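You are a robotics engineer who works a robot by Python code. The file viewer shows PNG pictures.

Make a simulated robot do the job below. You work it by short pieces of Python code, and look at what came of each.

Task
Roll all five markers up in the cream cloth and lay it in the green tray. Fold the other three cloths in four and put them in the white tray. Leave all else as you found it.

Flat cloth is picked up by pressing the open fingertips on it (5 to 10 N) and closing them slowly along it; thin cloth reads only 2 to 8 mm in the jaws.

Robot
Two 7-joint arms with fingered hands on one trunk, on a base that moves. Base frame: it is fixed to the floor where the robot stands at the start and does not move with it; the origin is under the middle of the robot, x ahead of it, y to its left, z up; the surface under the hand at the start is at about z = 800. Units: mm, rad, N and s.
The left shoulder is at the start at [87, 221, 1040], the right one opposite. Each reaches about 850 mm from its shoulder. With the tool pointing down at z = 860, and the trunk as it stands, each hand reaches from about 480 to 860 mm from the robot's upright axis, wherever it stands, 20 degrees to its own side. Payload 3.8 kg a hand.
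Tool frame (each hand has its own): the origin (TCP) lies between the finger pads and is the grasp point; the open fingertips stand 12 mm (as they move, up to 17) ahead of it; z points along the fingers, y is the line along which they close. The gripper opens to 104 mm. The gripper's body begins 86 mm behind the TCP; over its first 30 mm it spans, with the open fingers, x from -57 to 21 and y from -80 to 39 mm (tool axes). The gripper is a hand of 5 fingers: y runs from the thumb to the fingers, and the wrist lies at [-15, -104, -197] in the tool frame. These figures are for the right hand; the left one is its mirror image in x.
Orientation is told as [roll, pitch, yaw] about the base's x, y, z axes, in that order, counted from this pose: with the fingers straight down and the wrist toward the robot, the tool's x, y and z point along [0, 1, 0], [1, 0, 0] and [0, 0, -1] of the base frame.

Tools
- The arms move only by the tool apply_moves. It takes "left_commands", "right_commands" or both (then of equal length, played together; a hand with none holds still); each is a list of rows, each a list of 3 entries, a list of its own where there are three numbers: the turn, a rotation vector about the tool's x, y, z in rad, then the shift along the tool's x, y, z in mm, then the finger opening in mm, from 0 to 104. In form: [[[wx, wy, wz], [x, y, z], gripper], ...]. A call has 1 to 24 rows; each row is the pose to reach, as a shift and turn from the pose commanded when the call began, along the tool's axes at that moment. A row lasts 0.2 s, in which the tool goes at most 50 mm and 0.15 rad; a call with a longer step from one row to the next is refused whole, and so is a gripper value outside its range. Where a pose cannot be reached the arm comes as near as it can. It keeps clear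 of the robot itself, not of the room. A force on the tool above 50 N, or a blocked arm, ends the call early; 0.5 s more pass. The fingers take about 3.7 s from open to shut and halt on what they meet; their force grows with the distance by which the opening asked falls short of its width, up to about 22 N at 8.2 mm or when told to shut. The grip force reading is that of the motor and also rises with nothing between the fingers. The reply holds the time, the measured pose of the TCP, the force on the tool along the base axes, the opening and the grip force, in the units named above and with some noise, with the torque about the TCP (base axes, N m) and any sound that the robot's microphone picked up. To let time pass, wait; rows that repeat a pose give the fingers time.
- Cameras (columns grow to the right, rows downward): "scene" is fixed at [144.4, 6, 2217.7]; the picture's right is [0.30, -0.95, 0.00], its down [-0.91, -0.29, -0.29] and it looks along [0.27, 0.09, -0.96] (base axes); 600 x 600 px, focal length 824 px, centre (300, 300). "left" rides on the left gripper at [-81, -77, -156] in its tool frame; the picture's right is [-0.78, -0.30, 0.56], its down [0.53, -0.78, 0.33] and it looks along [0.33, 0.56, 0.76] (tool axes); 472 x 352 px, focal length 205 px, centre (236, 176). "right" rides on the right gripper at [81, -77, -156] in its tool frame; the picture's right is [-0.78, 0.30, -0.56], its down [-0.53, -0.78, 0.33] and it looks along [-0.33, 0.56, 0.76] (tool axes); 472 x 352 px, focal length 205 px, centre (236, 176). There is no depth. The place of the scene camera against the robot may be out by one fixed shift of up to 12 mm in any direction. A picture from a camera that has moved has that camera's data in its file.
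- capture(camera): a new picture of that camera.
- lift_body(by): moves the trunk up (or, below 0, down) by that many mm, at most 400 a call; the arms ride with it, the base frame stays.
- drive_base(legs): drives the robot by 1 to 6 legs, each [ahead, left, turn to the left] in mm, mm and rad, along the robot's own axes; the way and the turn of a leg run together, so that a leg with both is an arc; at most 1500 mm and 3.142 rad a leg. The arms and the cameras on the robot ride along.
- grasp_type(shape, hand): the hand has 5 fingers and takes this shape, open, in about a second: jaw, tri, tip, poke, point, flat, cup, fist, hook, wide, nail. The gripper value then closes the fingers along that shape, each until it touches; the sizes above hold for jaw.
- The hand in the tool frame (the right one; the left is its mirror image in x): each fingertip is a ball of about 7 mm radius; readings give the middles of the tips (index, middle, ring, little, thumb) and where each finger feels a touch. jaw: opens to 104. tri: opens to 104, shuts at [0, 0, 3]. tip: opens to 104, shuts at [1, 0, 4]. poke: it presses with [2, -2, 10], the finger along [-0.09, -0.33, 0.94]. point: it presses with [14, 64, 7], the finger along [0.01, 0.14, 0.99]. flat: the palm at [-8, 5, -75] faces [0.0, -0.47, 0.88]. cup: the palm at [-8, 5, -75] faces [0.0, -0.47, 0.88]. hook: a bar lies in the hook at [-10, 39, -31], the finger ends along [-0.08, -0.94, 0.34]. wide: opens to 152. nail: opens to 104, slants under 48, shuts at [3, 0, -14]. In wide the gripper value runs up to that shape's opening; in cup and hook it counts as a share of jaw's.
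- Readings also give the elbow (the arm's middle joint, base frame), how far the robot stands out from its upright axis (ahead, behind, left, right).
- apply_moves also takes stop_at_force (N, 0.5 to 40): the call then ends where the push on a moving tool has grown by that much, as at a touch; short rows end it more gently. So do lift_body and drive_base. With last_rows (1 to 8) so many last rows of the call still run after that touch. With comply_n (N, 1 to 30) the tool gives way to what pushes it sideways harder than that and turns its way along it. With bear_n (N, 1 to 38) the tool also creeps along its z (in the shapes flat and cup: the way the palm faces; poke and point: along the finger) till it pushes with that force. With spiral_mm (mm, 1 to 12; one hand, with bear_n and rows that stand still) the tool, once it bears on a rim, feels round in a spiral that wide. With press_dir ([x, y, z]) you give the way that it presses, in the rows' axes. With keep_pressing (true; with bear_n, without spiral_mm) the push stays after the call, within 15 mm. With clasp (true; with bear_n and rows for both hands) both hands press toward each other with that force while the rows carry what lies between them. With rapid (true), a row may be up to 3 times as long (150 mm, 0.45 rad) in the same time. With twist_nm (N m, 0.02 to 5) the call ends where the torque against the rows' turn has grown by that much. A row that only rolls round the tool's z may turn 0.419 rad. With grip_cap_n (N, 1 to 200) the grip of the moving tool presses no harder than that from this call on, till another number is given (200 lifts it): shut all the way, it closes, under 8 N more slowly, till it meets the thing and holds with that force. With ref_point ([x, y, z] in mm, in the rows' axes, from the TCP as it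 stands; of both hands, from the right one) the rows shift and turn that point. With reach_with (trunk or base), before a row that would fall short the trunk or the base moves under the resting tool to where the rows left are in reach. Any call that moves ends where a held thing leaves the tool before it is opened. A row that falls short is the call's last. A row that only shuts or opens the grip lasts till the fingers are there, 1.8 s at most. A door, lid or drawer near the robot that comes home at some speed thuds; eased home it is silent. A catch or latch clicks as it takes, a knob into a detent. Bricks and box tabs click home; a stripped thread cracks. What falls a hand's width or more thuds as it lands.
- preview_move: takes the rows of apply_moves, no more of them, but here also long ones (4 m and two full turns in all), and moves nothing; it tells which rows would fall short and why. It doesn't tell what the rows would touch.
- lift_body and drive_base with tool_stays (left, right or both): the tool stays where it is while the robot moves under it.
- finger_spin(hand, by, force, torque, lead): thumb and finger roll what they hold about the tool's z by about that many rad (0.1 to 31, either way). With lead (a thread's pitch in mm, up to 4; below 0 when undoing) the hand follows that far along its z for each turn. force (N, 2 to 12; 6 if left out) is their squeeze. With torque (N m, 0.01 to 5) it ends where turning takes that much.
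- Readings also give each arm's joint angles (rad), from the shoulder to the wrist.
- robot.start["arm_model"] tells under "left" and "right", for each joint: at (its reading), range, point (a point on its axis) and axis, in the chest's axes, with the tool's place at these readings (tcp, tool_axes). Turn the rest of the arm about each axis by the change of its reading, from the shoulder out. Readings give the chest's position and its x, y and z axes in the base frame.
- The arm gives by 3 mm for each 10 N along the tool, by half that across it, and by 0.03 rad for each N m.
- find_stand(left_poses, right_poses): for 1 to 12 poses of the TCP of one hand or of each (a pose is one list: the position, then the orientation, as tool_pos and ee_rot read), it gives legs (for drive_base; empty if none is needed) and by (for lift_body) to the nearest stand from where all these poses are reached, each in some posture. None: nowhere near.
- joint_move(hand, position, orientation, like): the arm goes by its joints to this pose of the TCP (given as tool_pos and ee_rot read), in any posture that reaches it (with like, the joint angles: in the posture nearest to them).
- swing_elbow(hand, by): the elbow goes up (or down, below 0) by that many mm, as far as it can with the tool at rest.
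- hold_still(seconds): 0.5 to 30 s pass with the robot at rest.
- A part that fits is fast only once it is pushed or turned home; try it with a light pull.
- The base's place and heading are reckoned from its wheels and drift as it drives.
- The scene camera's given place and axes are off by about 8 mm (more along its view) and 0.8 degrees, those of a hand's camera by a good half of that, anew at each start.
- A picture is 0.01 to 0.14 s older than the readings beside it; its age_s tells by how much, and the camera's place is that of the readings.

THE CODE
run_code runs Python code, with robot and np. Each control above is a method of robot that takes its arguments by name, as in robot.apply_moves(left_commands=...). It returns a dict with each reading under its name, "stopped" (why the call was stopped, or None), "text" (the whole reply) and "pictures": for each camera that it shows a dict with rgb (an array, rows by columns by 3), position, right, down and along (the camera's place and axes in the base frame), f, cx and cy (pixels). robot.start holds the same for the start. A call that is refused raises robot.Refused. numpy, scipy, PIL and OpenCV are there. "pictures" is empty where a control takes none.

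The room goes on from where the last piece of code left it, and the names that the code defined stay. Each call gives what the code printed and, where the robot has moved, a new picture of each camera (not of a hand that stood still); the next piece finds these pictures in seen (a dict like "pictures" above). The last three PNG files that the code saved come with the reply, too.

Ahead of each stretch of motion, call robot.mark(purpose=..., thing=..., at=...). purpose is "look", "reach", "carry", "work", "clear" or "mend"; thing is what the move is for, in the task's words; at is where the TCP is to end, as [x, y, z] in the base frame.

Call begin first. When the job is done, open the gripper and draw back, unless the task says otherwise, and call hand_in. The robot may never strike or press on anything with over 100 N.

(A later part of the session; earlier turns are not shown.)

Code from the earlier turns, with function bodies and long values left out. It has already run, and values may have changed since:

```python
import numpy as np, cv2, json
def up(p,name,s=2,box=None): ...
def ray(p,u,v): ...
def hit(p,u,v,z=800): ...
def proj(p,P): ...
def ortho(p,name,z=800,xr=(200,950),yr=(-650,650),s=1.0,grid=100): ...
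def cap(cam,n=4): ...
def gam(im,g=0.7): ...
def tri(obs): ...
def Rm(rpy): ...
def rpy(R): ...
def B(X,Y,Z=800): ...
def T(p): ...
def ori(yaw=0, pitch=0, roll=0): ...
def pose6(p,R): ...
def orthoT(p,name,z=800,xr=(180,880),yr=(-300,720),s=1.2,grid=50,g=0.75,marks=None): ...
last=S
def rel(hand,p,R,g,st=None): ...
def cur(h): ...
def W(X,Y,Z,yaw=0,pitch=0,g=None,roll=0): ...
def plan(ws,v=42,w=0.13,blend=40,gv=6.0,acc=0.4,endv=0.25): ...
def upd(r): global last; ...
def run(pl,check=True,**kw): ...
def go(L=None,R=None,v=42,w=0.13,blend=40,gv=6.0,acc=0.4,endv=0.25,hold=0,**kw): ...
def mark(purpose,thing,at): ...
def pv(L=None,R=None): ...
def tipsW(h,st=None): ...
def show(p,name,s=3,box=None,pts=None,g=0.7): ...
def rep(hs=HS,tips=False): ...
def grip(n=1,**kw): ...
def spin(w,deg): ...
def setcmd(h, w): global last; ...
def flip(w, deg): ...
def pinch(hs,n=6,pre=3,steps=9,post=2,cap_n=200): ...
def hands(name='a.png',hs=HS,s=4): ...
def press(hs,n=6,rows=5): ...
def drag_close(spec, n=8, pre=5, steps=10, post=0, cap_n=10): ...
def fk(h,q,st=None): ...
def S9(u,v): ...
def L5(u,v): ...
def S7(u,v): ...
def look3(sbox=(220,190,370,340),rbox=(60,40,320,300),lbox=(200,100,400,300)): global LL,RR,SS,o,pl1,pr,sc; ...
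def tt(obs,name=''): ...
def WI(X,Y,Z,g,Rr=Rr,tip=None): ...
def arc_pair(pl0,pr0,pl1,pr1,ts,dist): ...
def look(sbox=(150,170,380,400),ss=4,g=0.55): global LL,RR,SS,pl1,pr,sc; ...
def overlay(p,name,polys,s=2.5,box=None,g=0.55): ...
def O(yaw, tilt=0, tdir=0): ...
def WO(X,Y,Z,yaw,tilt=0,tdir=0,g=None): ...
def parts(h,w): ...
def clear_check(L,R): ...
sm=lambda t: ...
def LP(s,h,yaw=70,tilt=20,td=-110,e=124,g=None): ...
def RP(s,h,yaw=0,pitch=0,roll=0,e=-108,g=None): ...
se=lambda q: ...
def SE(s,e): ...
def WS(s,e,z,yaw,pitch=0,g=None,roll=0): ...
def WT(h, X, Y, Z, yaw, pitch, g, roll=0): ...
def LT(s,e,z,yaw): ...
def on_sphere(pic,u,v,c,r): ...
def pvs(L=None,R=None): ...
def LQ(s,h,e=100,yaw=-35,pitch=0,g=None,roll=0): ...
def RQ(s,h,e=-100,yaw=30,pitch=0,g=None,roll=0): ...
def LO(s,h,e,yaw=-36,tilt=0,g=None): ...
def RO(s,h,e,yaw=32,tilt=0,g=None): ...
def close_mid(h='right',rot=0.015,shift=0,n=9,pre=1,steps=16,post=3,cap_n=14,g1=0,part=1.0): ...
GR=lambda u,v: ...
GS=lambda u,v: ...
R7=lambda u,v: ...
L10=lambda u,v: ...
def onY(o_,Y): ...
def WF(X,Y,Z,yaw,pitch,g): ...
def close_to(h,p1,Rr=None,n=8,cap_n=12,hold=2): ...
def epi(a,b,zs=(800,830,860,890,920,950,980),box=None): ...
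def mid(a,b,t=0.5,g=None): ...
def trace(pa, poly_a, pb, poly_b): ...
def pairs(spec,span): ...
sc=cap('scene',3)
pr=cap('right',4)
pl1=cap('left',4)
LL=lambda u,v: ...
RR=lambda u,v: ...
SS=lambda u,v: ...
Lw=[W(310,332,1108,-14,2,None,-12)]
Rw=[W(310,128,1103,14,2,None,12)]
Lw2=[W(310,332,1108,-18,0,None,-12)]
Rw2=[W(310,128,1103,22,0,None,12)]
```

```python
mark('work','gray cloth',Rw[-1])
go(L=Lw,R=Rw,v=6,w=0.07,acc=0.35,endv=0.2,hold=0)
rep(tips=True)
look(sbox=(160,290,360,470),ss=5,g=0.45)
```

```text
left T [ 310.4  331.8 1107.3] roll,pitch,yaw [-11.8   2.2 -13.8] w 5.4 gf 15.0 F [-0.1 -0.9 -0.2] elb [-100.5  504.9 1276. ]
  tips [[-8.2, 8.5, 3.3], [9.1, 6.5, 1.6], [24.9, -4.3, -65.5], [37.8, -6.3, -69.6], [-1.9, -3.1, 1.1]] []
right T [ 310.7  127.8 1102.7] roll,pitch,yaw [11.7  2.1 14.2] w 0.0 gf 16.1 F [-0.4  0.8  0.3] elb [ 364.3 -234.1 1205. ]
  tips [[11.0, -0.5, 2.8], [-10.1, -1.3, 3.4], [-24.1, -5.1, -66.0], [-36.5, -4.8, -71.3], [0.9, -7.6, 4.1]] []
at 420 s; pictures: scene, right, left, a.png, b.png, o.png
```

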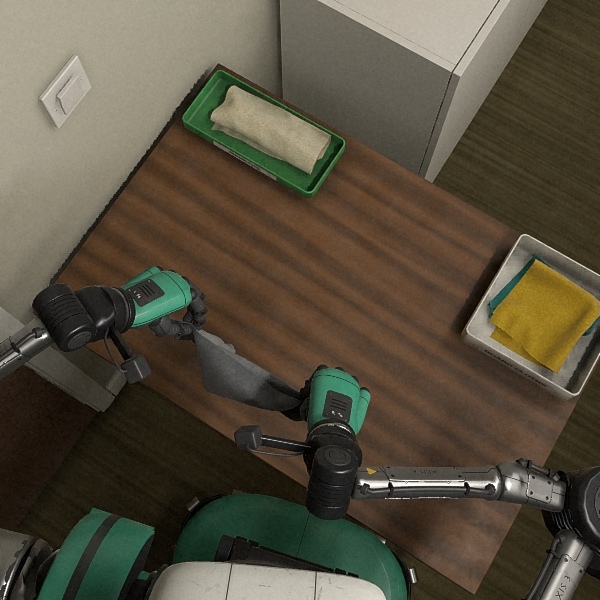

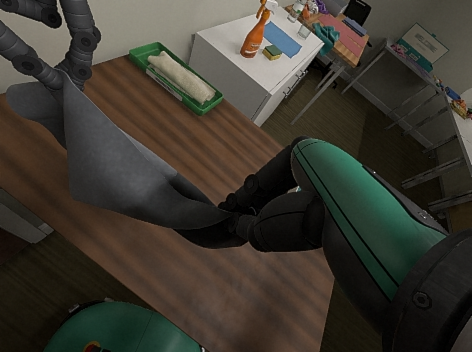

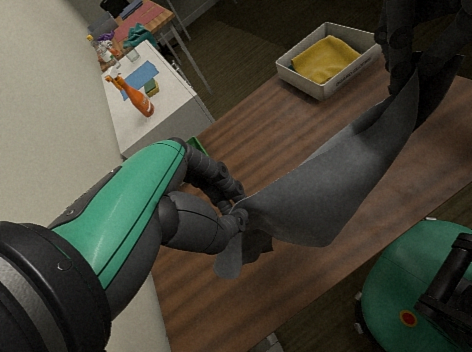

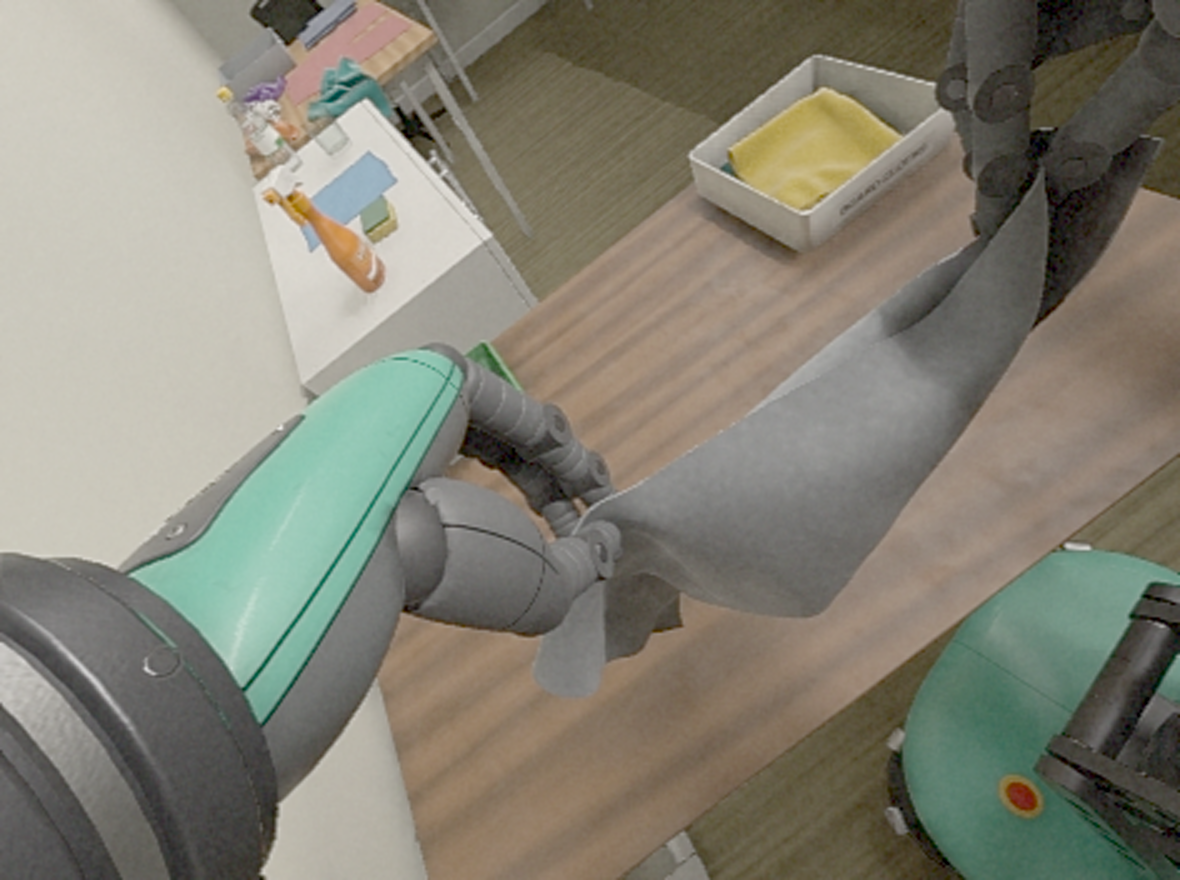

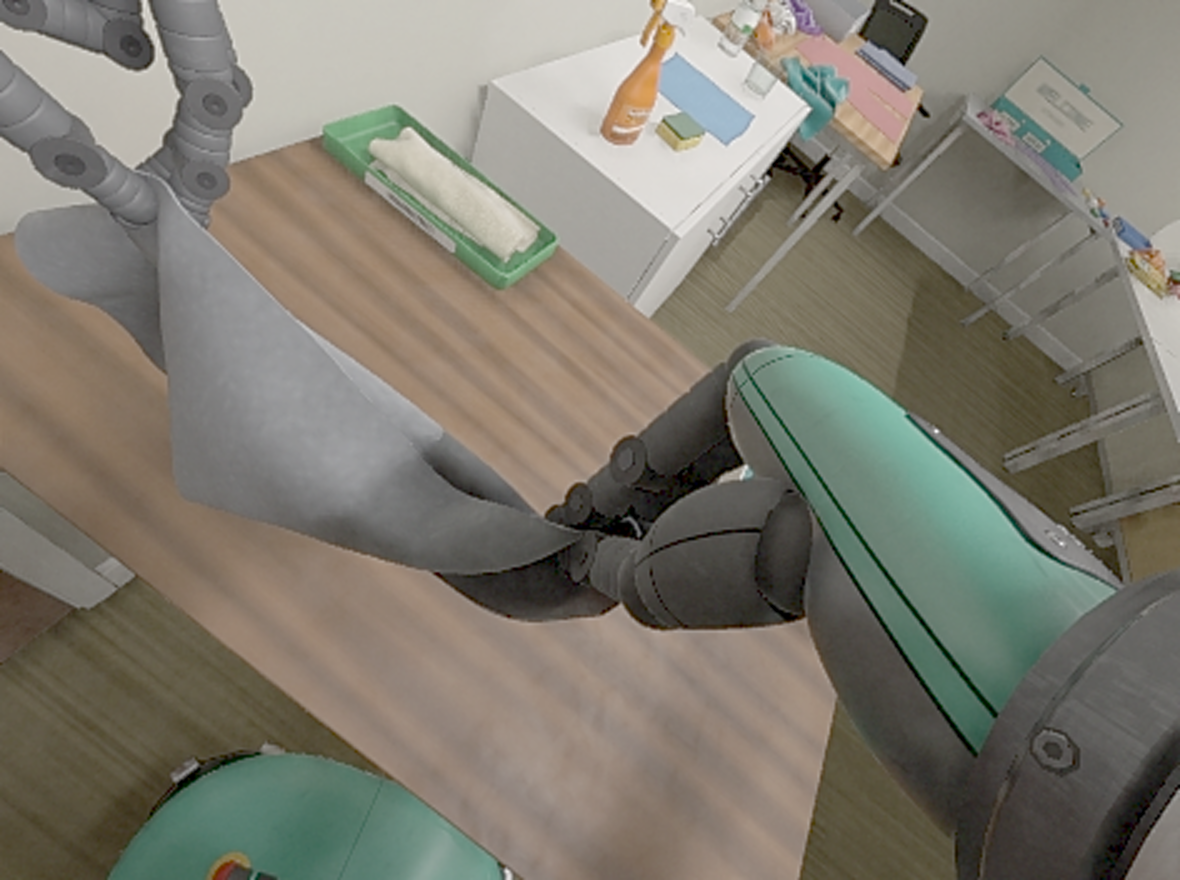

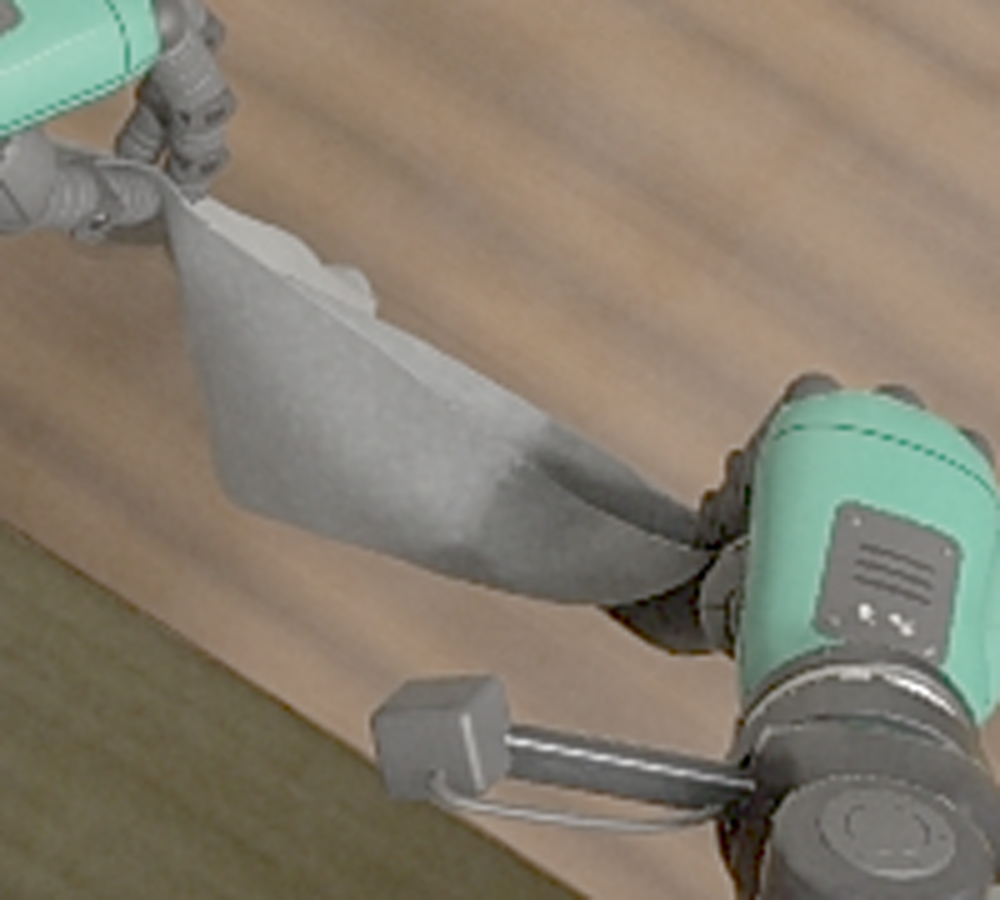

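```python
sc=cap('scene',6); pr=cap('right',6); pl1=cap('left',6)
show(pl1,'a.png',10,(195,175,295,285),None,g=0.45)
show(pr,'b.png',8,(0,40,130,170),None,g=0.45)
show(sc,'o.png',14,(165,300,245,370),None,g=0.45)
LL=lambda u,v:(pl1,u/2.5,v/2.5); RR=lambda u,v:(pr,u/2.5,v/2.5); SS=lambda u,v:(sc,160+u/5,290+v/5)
tt([LL(565,695),RR(18,240)],'lobe')
tt([LL(820,612),RR(180,495),SS(235,500)],'bulge')
print('back ridge'); trace(RR,[(320,335),(380,385),(440,432),(500,475),(545,512)],SS,[(200,195),(290,255),(380,320),(460,365),(550,420),(630,470),(700,515)])
tt([LL(882,318),RR(440,432),SS(550,420)],'shadow on ridge')
```

```text
lobe [ 288.7  393.1 1038.9] [array([2.2, 3.3]), array([ 3.7, -2.5])]
bulge [ 256.5  277.9 1000.7] [array([3.9, 4.2]), array([ 2.9, -3.3]), array([ 0.9, -0.7])]
back ridge
(320, 335) [384. 322.] [ 310.  253. 1094.] 0.1
(380, 385) [469. 371.] [ 311.  226. 1090.] 0.2
(440, 432) [558. 425.] [ 311.  197. 1091.] 0.2
(500, 475) [645. 480.] [ 310.  168. 1096.] 0.3
(545, 512) [700. 515.] [ 309.  147. 1099.] 3.4
shadow on ridge [ 310.2  196.6 1097.5] [array([1.3, 1.8]), array([ 0.2, -2.9]), array([1. , 0.7])]
at 420 s; pictures: a.png, b.png, o.png
```

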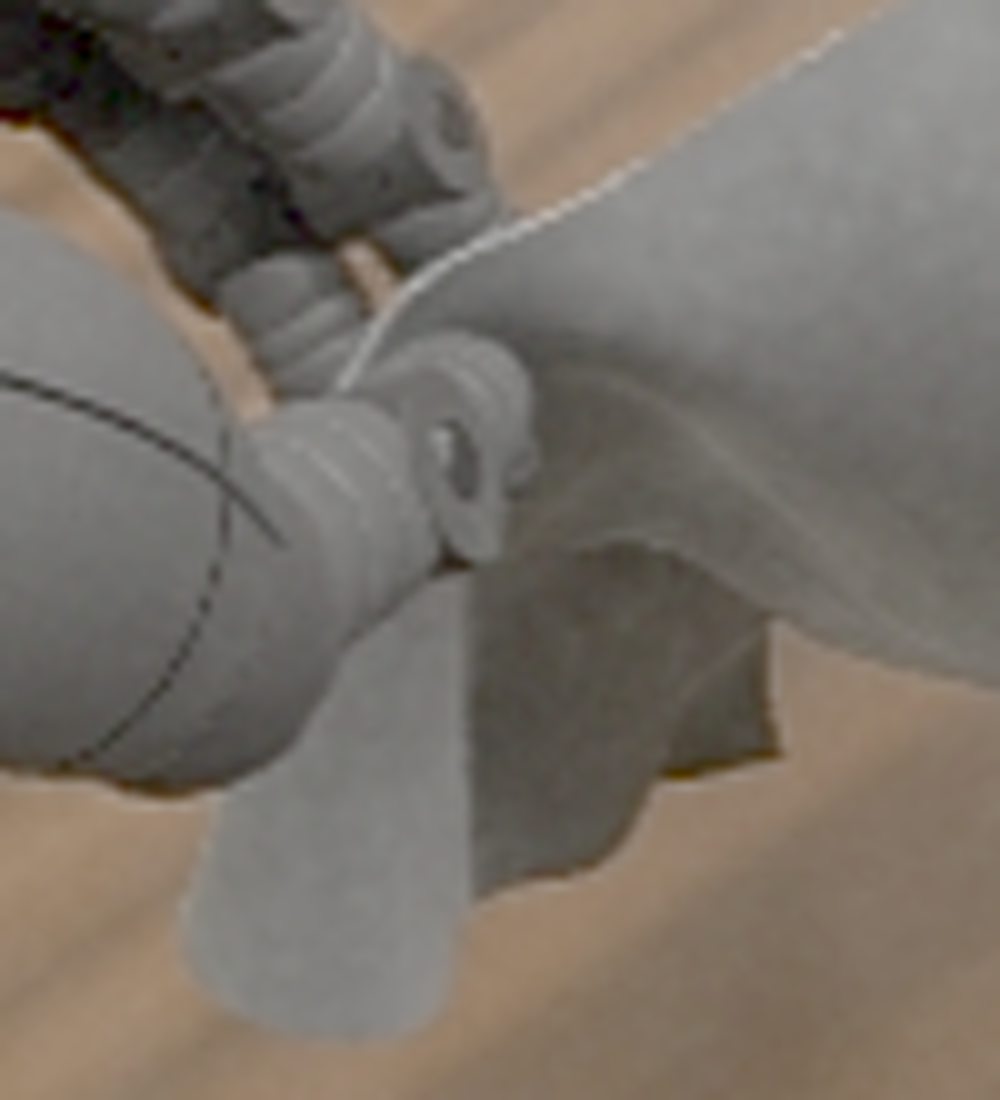

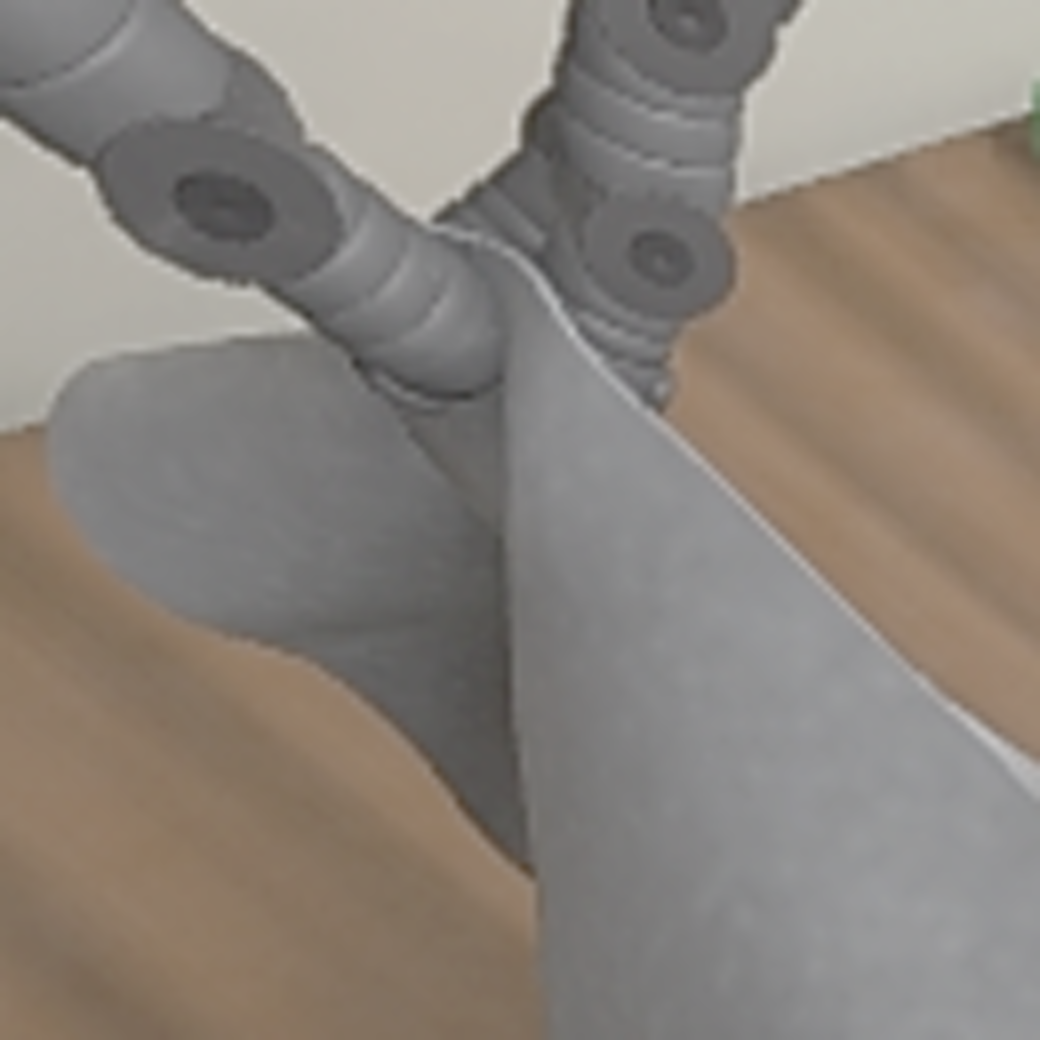

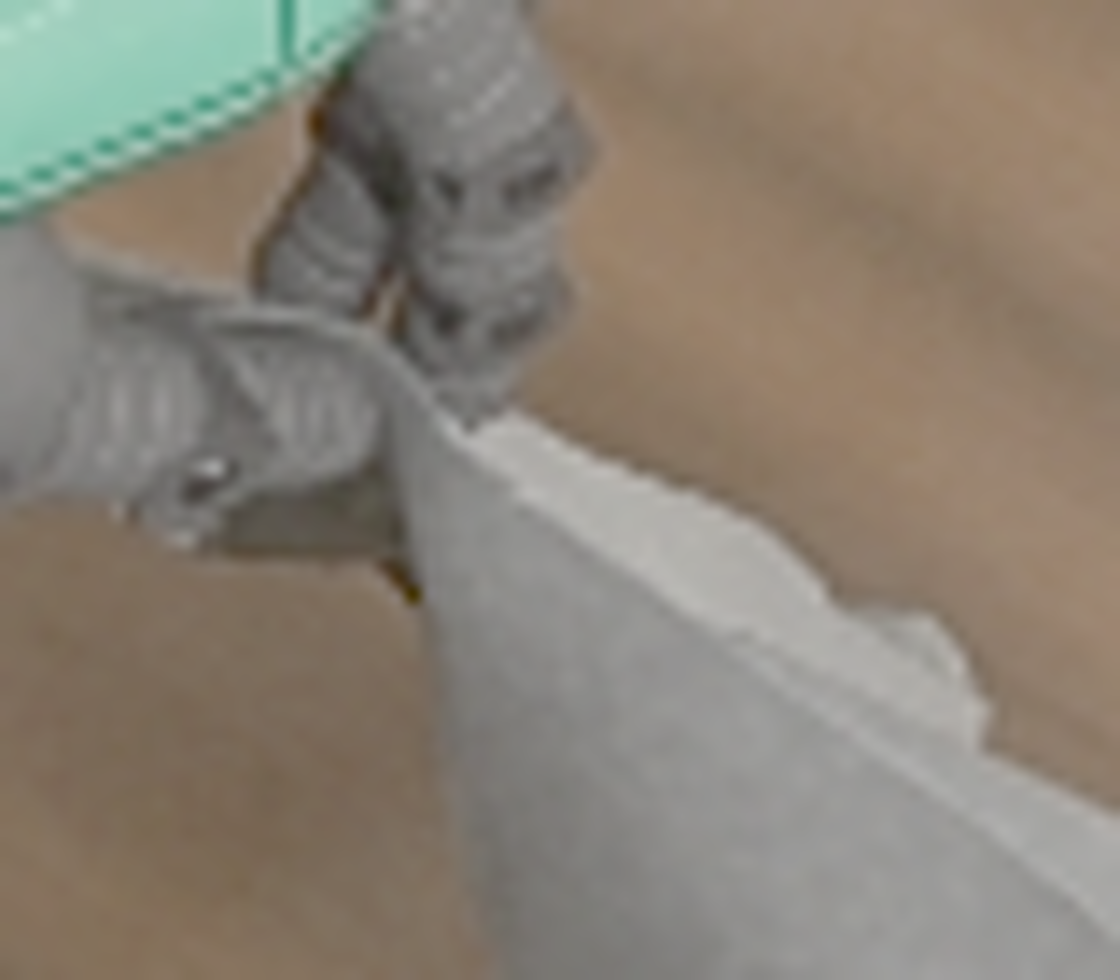

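```python
Lw,Rw=pairs([(335,134,1128,26,92,-22,-1,-30,38,196),(365,143,1138,52,102,-27,-5,-52,62,194)],0)
Rw.append(W(385,150,1137,84,0)); Lw.append(W(352,202,953,-30,-8,None,-70))
for a,b in zip(Lw,Rw): print(T(a[0]),T(b[0]))
print(pvs(L=Lw,R=Rw)); clear_check(Lw,Rw)
mark('mend','gray cloth',Lw[-1])
go(L=Lw,R=Rw,v=22,w=0.11,blend=50,acc=0.25,endv=0.12)
grip(4,left=24)
rep(tips=True)
sc=cap('scene',3); pr=cap('right',3); pl1=cap('left',3)
show(pl1,'a.png',5,(160,100,380,300),None,g=0.5)
show(pr,'b.png',6,(80,140,280,295),None,g=0.6)
show(sc,'o.png',8,(235,305,375,435),None,g=0.55)
```

```text
[ 328.9  310.1 1042.1] [ 335.  134. 1128.]
[340.2 259.8 985.1] [ 365.  143. 1138.]
[352. 202. 953.] [ 385.  150. 1137.]
every row is in reach
span 196 cam-cam 209 Lcam-Rhand 239 Rcam-Lhand 291 wrists 411
span 194 cam-cam 286 Lcam-Rhand 216 Rcam-Lhand 349 wrists 467
span 194 cam-cam 329 Lcam-Rhand 191 Rcam-Lhand 365 wrists 485
left T [351.8 202.  953.6] roll,pitch,yaw [-70.   -7.8 -30.1] w 23.4 gf 0.0 F [-0.3 -0.2 -0.1] elb [  55.4  464.7 1124. ]
  tips [[-8.6, 18.9, 4.6], [9.1, 19.9, 4.5], [24.9, -6.7, -54.4], [36.1, -7.8, -61.2], [-0.3, -20.3, 3.2]] []
right T [ 384.4  149.6 1136.7] roll,pitch,yaw [ 0.1  0.1 83.9] w 0.0 gf 15.8 F [0.5 0.1 0.3] elb [ 362.3 -262.6 1216.8]
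  tips [[11.1, -1.2, 3.1], [-10.1, 0.4, 3.8], [-24.1, -5.1, -66.0], [-36.5, -4.8, -71.3], [-0.9, -4.8, 3.2]] []
at 427 s; pictures: scene, right, left, a.png, b.png, o.png
```

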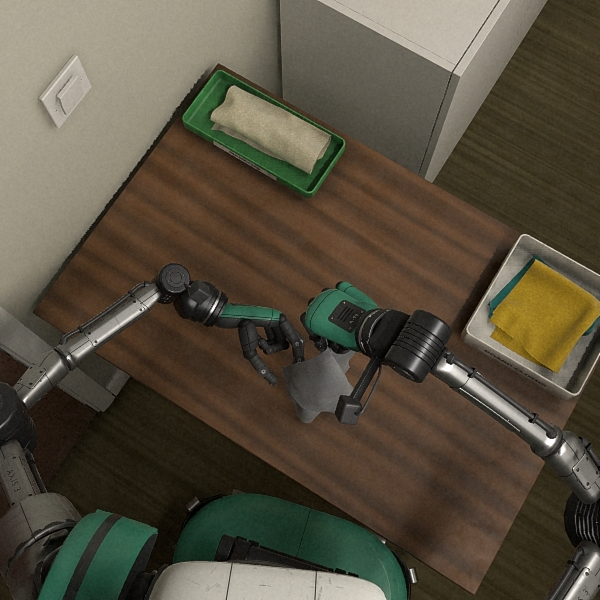

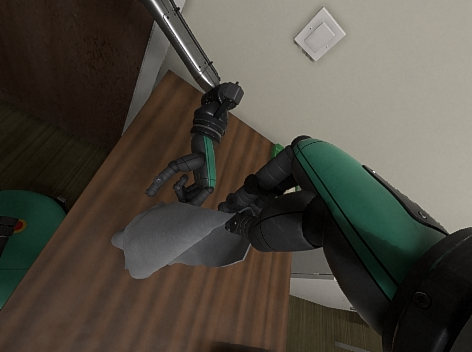

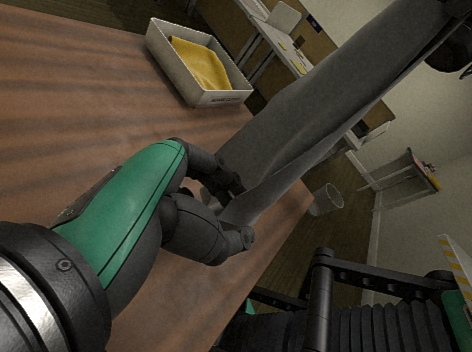

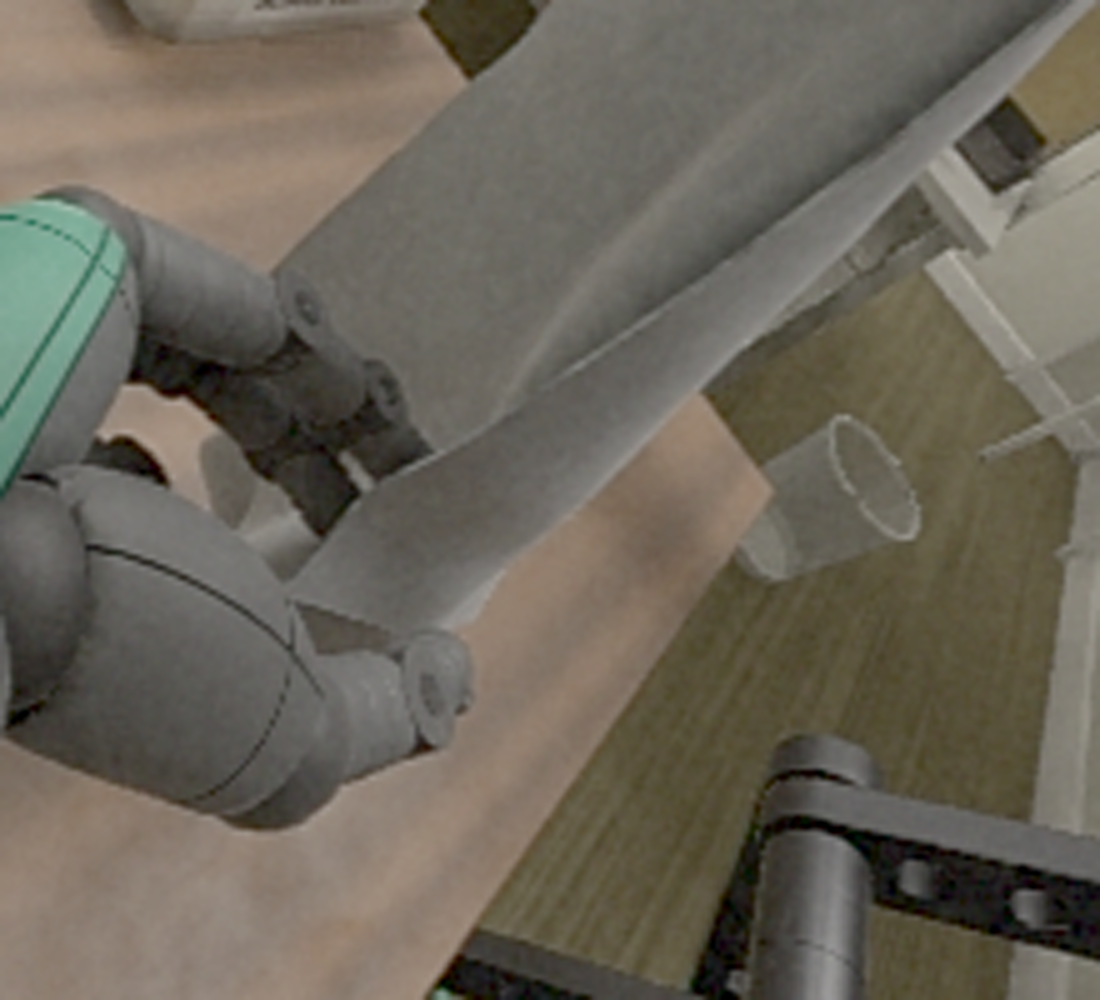

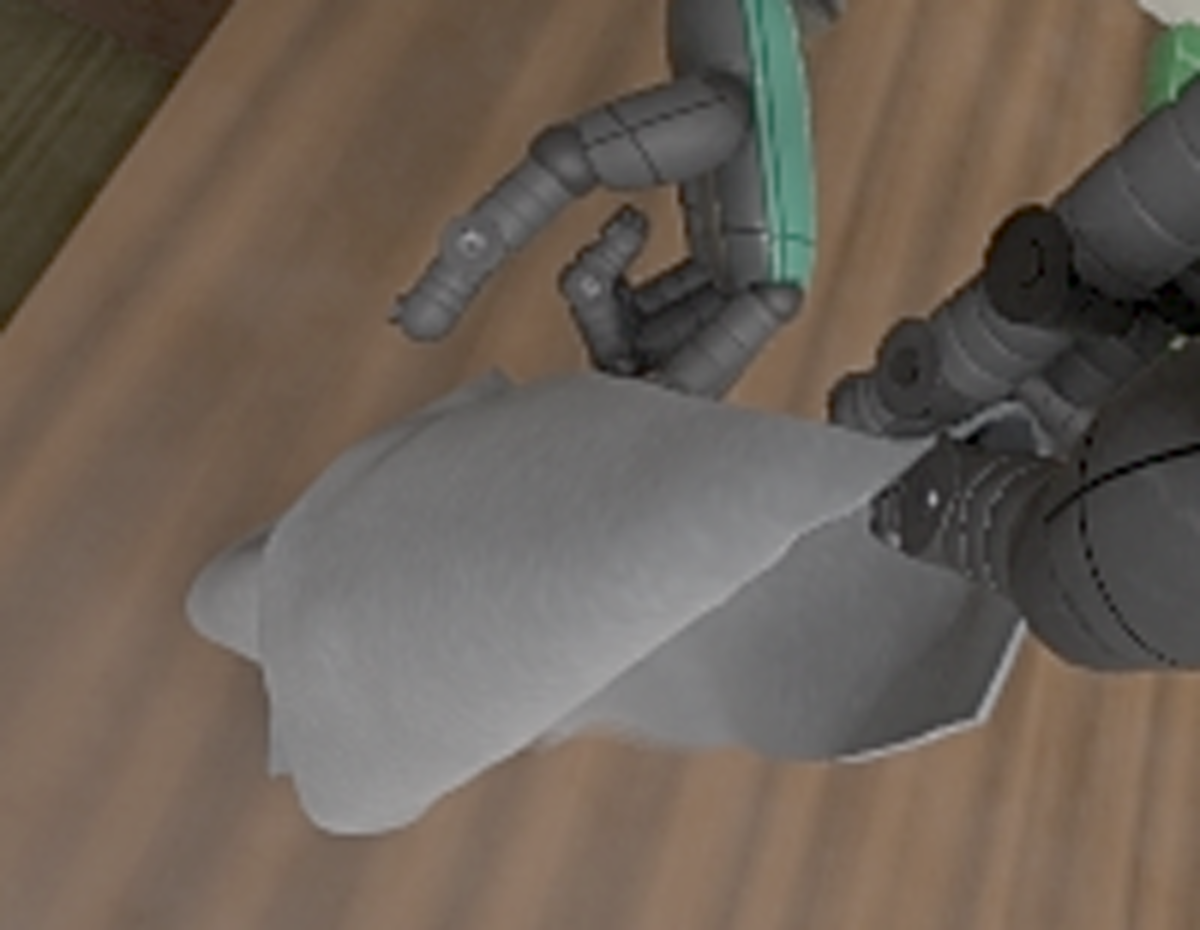

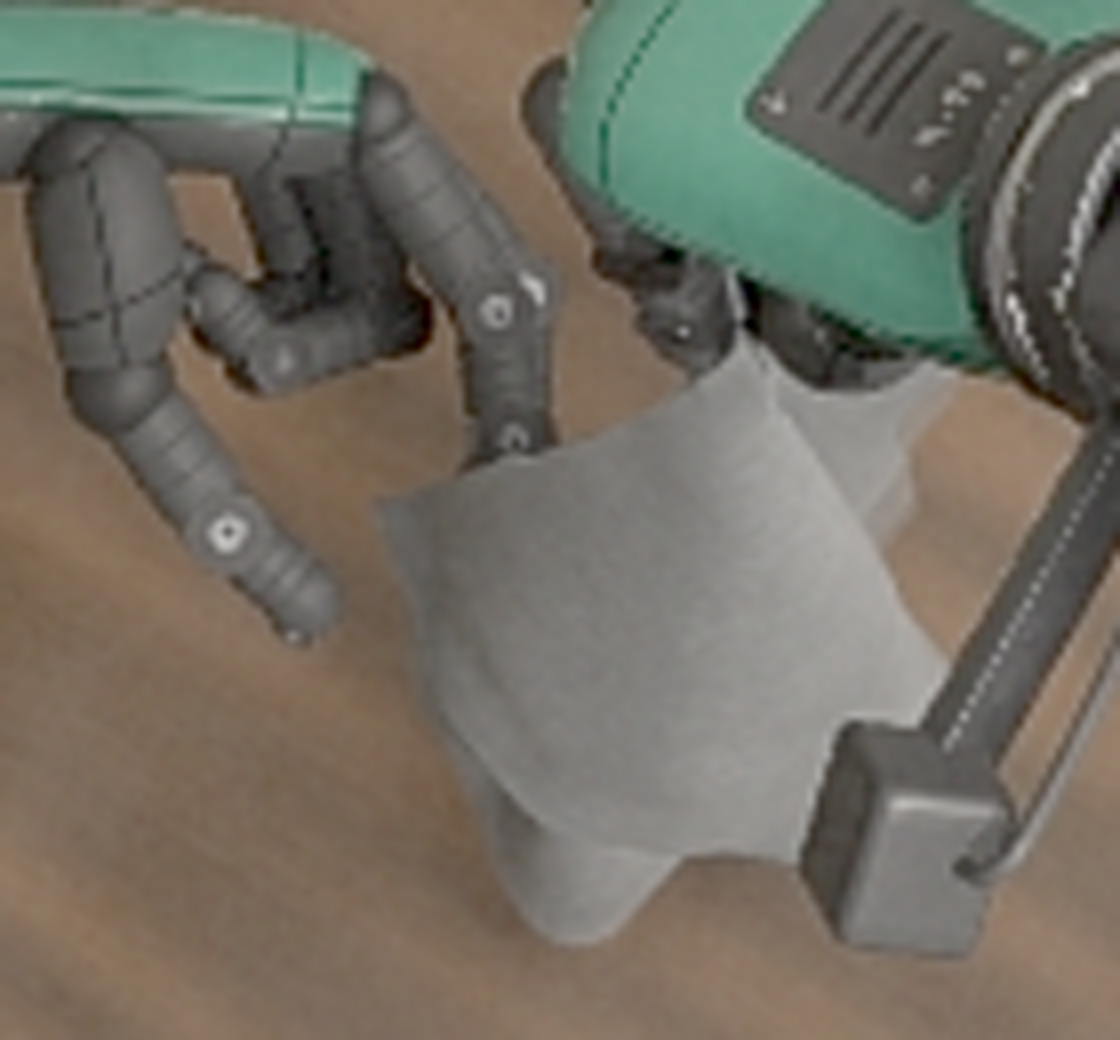

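```python
LL0=None
sc=cap('scene',5); pr=cap('right',5); pl1=cap('left',6)
show(pl1,'a.png',9,(185,130,305,250),None,g=0.4)
show(pr,'b.png',7,(100,170,260,295),None,g=0.55)
show(sc,'o.png',11,(260,340,360,435),None,g=0.5)
LL=lambda u,v:(pl1,185+u/9,130+v/9); RR=lambda u,v:(pr,100+u/7,170+v/7); SS=lambda u,v:(sc,260+u/11,340+v/11)
print(last['text'][-1500:])
```

```text
clock: 425.2
left_tool_pos: [391.2, 107.5, 953.6]
left_ee_rot: [-1.222, 0.136, -0.778]
left_contact_force: [-0.3, -0.1, -0.1]
left_mean force: [-0.33, -0.12, -0.15]
left_ft_torque: [0.08, 0.05, 0.21]
left_gripper_width: 23.4
left_grip_force: 0.0
left_shape: tri
left_fingertips: [[-8.6, 18.9, 4.6], [9.1, 19.9, 4.5], [24.9, -6.7, -54.4], [36.1, -7.8, -61.2], [-0.3, -20.3, 3.2]]
left_joint angles: [0.812, 0.916, -1.141, 1.459, 2.426, -1.141, -0.257]
left_elbow: [170.0, 436.0, 1124.0]
right_tool_pos: [409.6, 48.6, 1136.7]
right_ee_rot: [0.002, -0.002, 1.211]
right_contact_force: [0.5, 0.0, 0.3]
right_mean force: [0.48, 0.01, 0.35]
right_ft_torque: [-0.04, 0.07, 0.02]
right_gripper_width: 0.0
right_grip_force: 15.8
right_shape: tri
right_fingertips: [[11.1, -1.2, 3.1], [-10.1, 0.4, 3.8], [-24.1, -5.1, -66.0], [-36.5, -4.8, -71.3], [-0.9, -4.8, 3.2]]
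right_joint angles: [1.408, 0.529, -1.131, 1.909, 1.436, -1.299, 0.115]
right_elbow: [285.0, -344.9, 1216.8]
left joints allow a turn about the tool's z of: [1.222, -2.618]
trunk travel left (down, up): [-332.0, 125.0]
robot x, y, heading: [-3.1, 0.6, 0.0]
stands out: [500.0, 330.0, 510.0, 420.0]
chest position: [-17.3, 0.1, 1260.0]
chest axes: [[0.9991, -0.0001, -0.0433], [0.0001, 1.0, -0.0001], [0.0433, 0.0001, 0.9991]]
at 427 s; pictures: a.png, b.png, o.png
```

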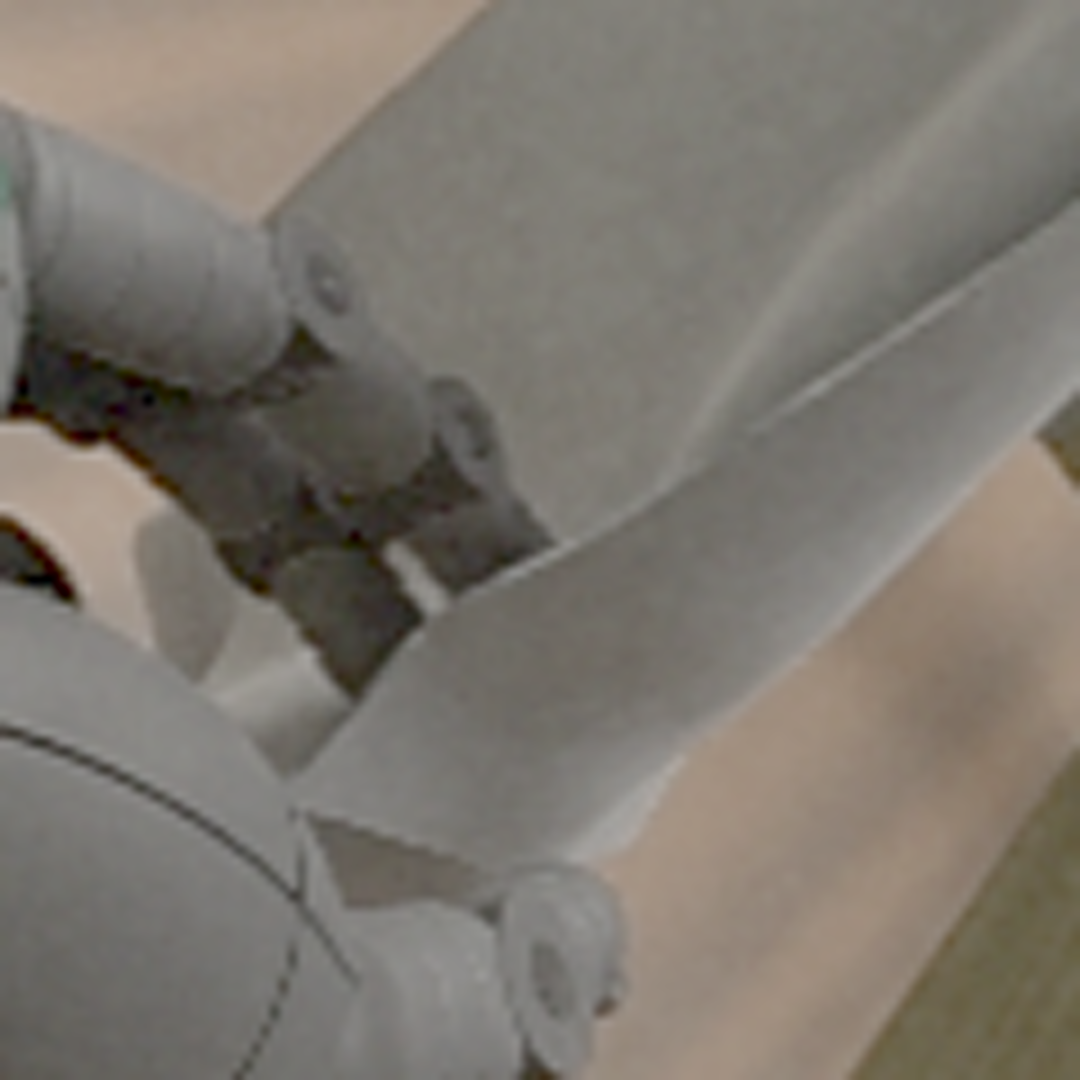

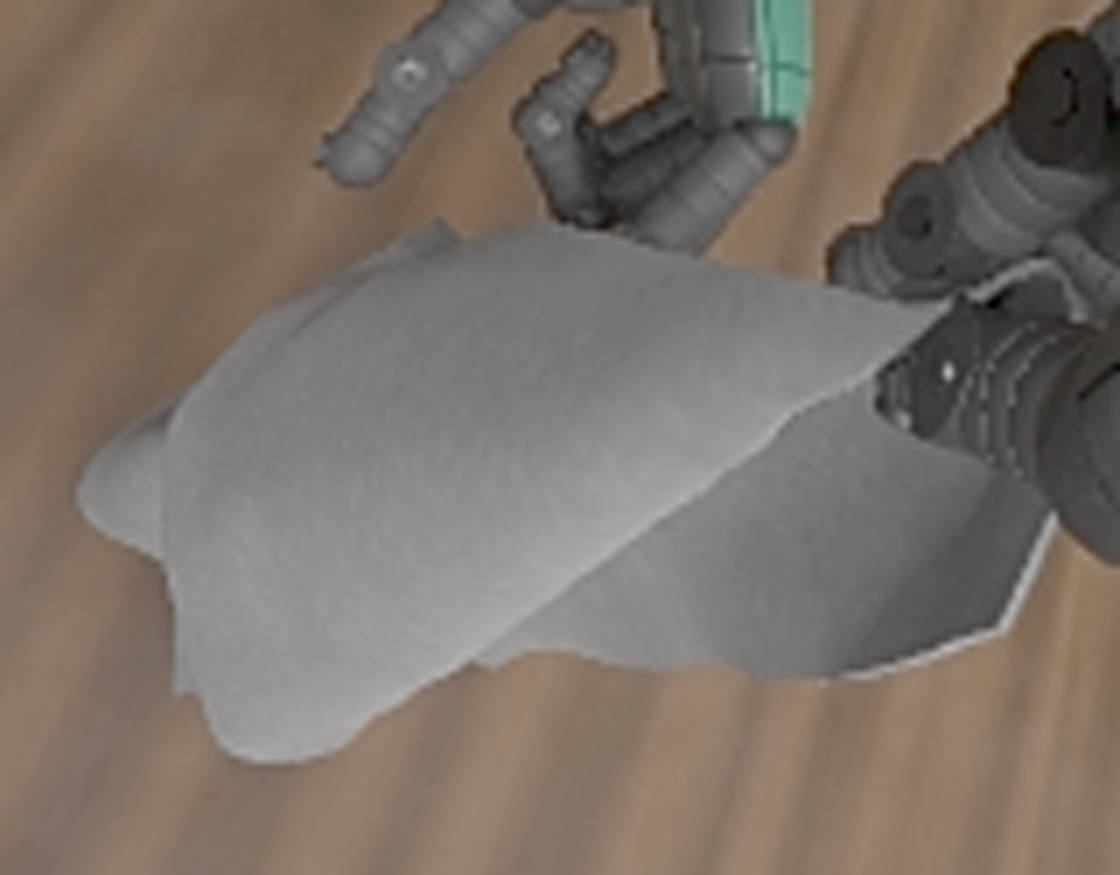

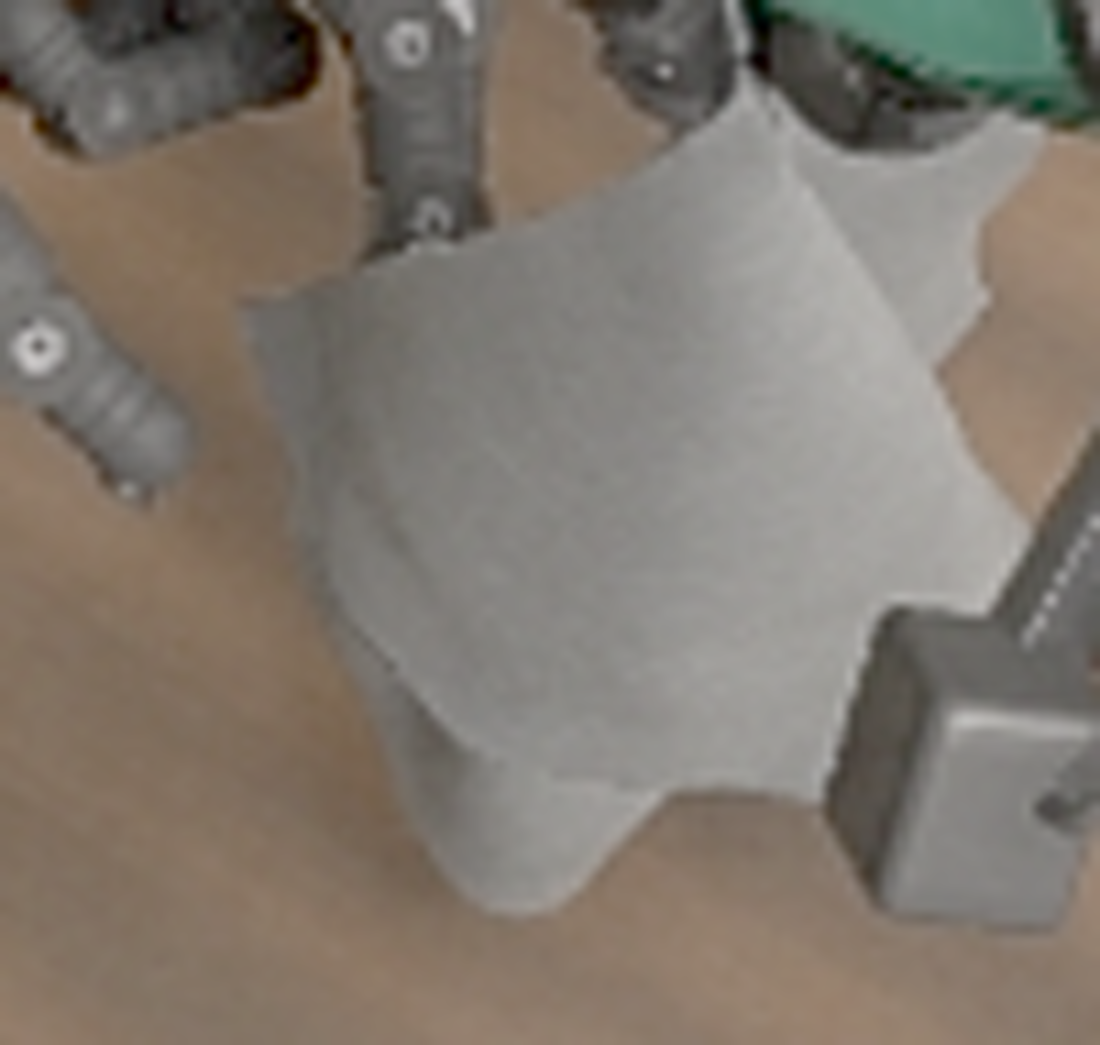

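```python
def intool(h,q): p,Rr=cur(h); return (Rr.T@(B(*q)-p)).round(1)
g3=tt([LL(280,795),RR(440,218),SS(240,303)],'G3'); print(intool('left',g3))
g3=tt([LL(280,795),SS(240,303)],'G3 LS'); print(intool('left',g3))
q=tt([RR(78,495),SS(520,915)],'lobe'); print(intool('left',q))
for nm,uv,k in [('thumb',(150,440),4)]:
    t=tipsW('left'); print(t)
p,Rr=cur('left')
for k,d in enumerate(last['left_fingertips']):
    P=p+Rr@np.array(d); print(k,((proj(pl1,P)-[185,130])*9).round(),((proj(pr,P)-[100,170])*7).round(),((proj(sc,P)-[260,340])*11).round())
for d in [(0,0,3),(0,8,-10),(0,8,-20),(20,8,-20),(0,12,15),(-40,12,15),(-40,25,25)]:
    P=p+Rr@np.array(d); print(d,((proj(pl1,P)-[185,130])*9).round(),((proj(sc,P)-[260,340])*11).round())
```

```text
G3 [355.8 207.6 930.1] [array([1.3, 5. ]), array([ 2.6, -0.6]), array([2.3, 0.7])]
[24.1  3.8  1.5]
G3 LS [357.3 210.2 934.9] [array([1.3, 3.3]), array([ 1.4, -1.5])]
[20.7  3.1 -2.9]
lobe [312.2 133.7 830.6] [array([ 1.8, -1.6]), array([1.3, 1.8])]
[ 87.6  16.6 115.8]
[[400.1  88.6 957.5]
 [403.5  93.8 940.9]
 [427.9 155.1 949.7]
 [433.5 163.9 941.8]
 [374.6 119.5 955.5]]
0 [500. 581.] [494. 284.] [427. 295.]
1 [373. 653.] [489. 279.] [399. 286.]
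2 [-108.  854.] [621.  60.] [ 45. -10.]
3 [-265.  916.] [632.  45.] [  1. -51.]
4 [549. 952.] [401. 141.] [164. 402.]
(0, 0, 3) [483. 769.] [290. 339.]
(0, 8, -10) [388. 675.] [302. 232.]
(0, 8, -20) [328. 652.] [274. 168.]
(20, 8, -20) [178. 750.] [239. 164.]
(0, 12, 15) [509. 694.] [397. 380.]
(-40, 12, 15) [807. 510.] [475. 395.]
(-40, 25, 25) [798. 444.] [586. 420.]
at 427 s; pictures: none, as the robot has not moved
```

```python
Lw=[W(364,220,961,-33,-8,25,-70),W(385,227,964,-40,-8,26,-70)]
print(pvs(L=Lw))
mark('mend','gray cloth',Lw[-1])
go(L=Lw,v=12,blend=15,acc=0.4,endv=0.2)
rep(['left'])
sc=cap('scene',2)
sc=cap('scene',3); pr=cap('right',3); pl1=cap('left',3)
show(pl1,'a.png',6,(185,110,365,270),None,g=0.45)
show(pr,'b.png',7,(100,160,260,295),None,g=0.55)
show(sc,'o.png',9,(255,315,375,435),None,g=0.5)
LL=lambda u,v:(pl1,185+u/6,110+v/6); RR=lambda u,v:(pr,100+u/7,160+v/7); SS=lambda u,v:(sc,255+u/9,315+v/9)
```

```text
every row is in reach
left T [385.5 226.5 963.8] roll,pitch,yaw [-70.3  -8.  -39.8] w 24.0 gf 0.1 F [-0.4 -0.2 -0.2] elb [ 118.3  433.5 1126.7]
at 429 s; pictures: scene, left, a.png, b.png, o.png
```

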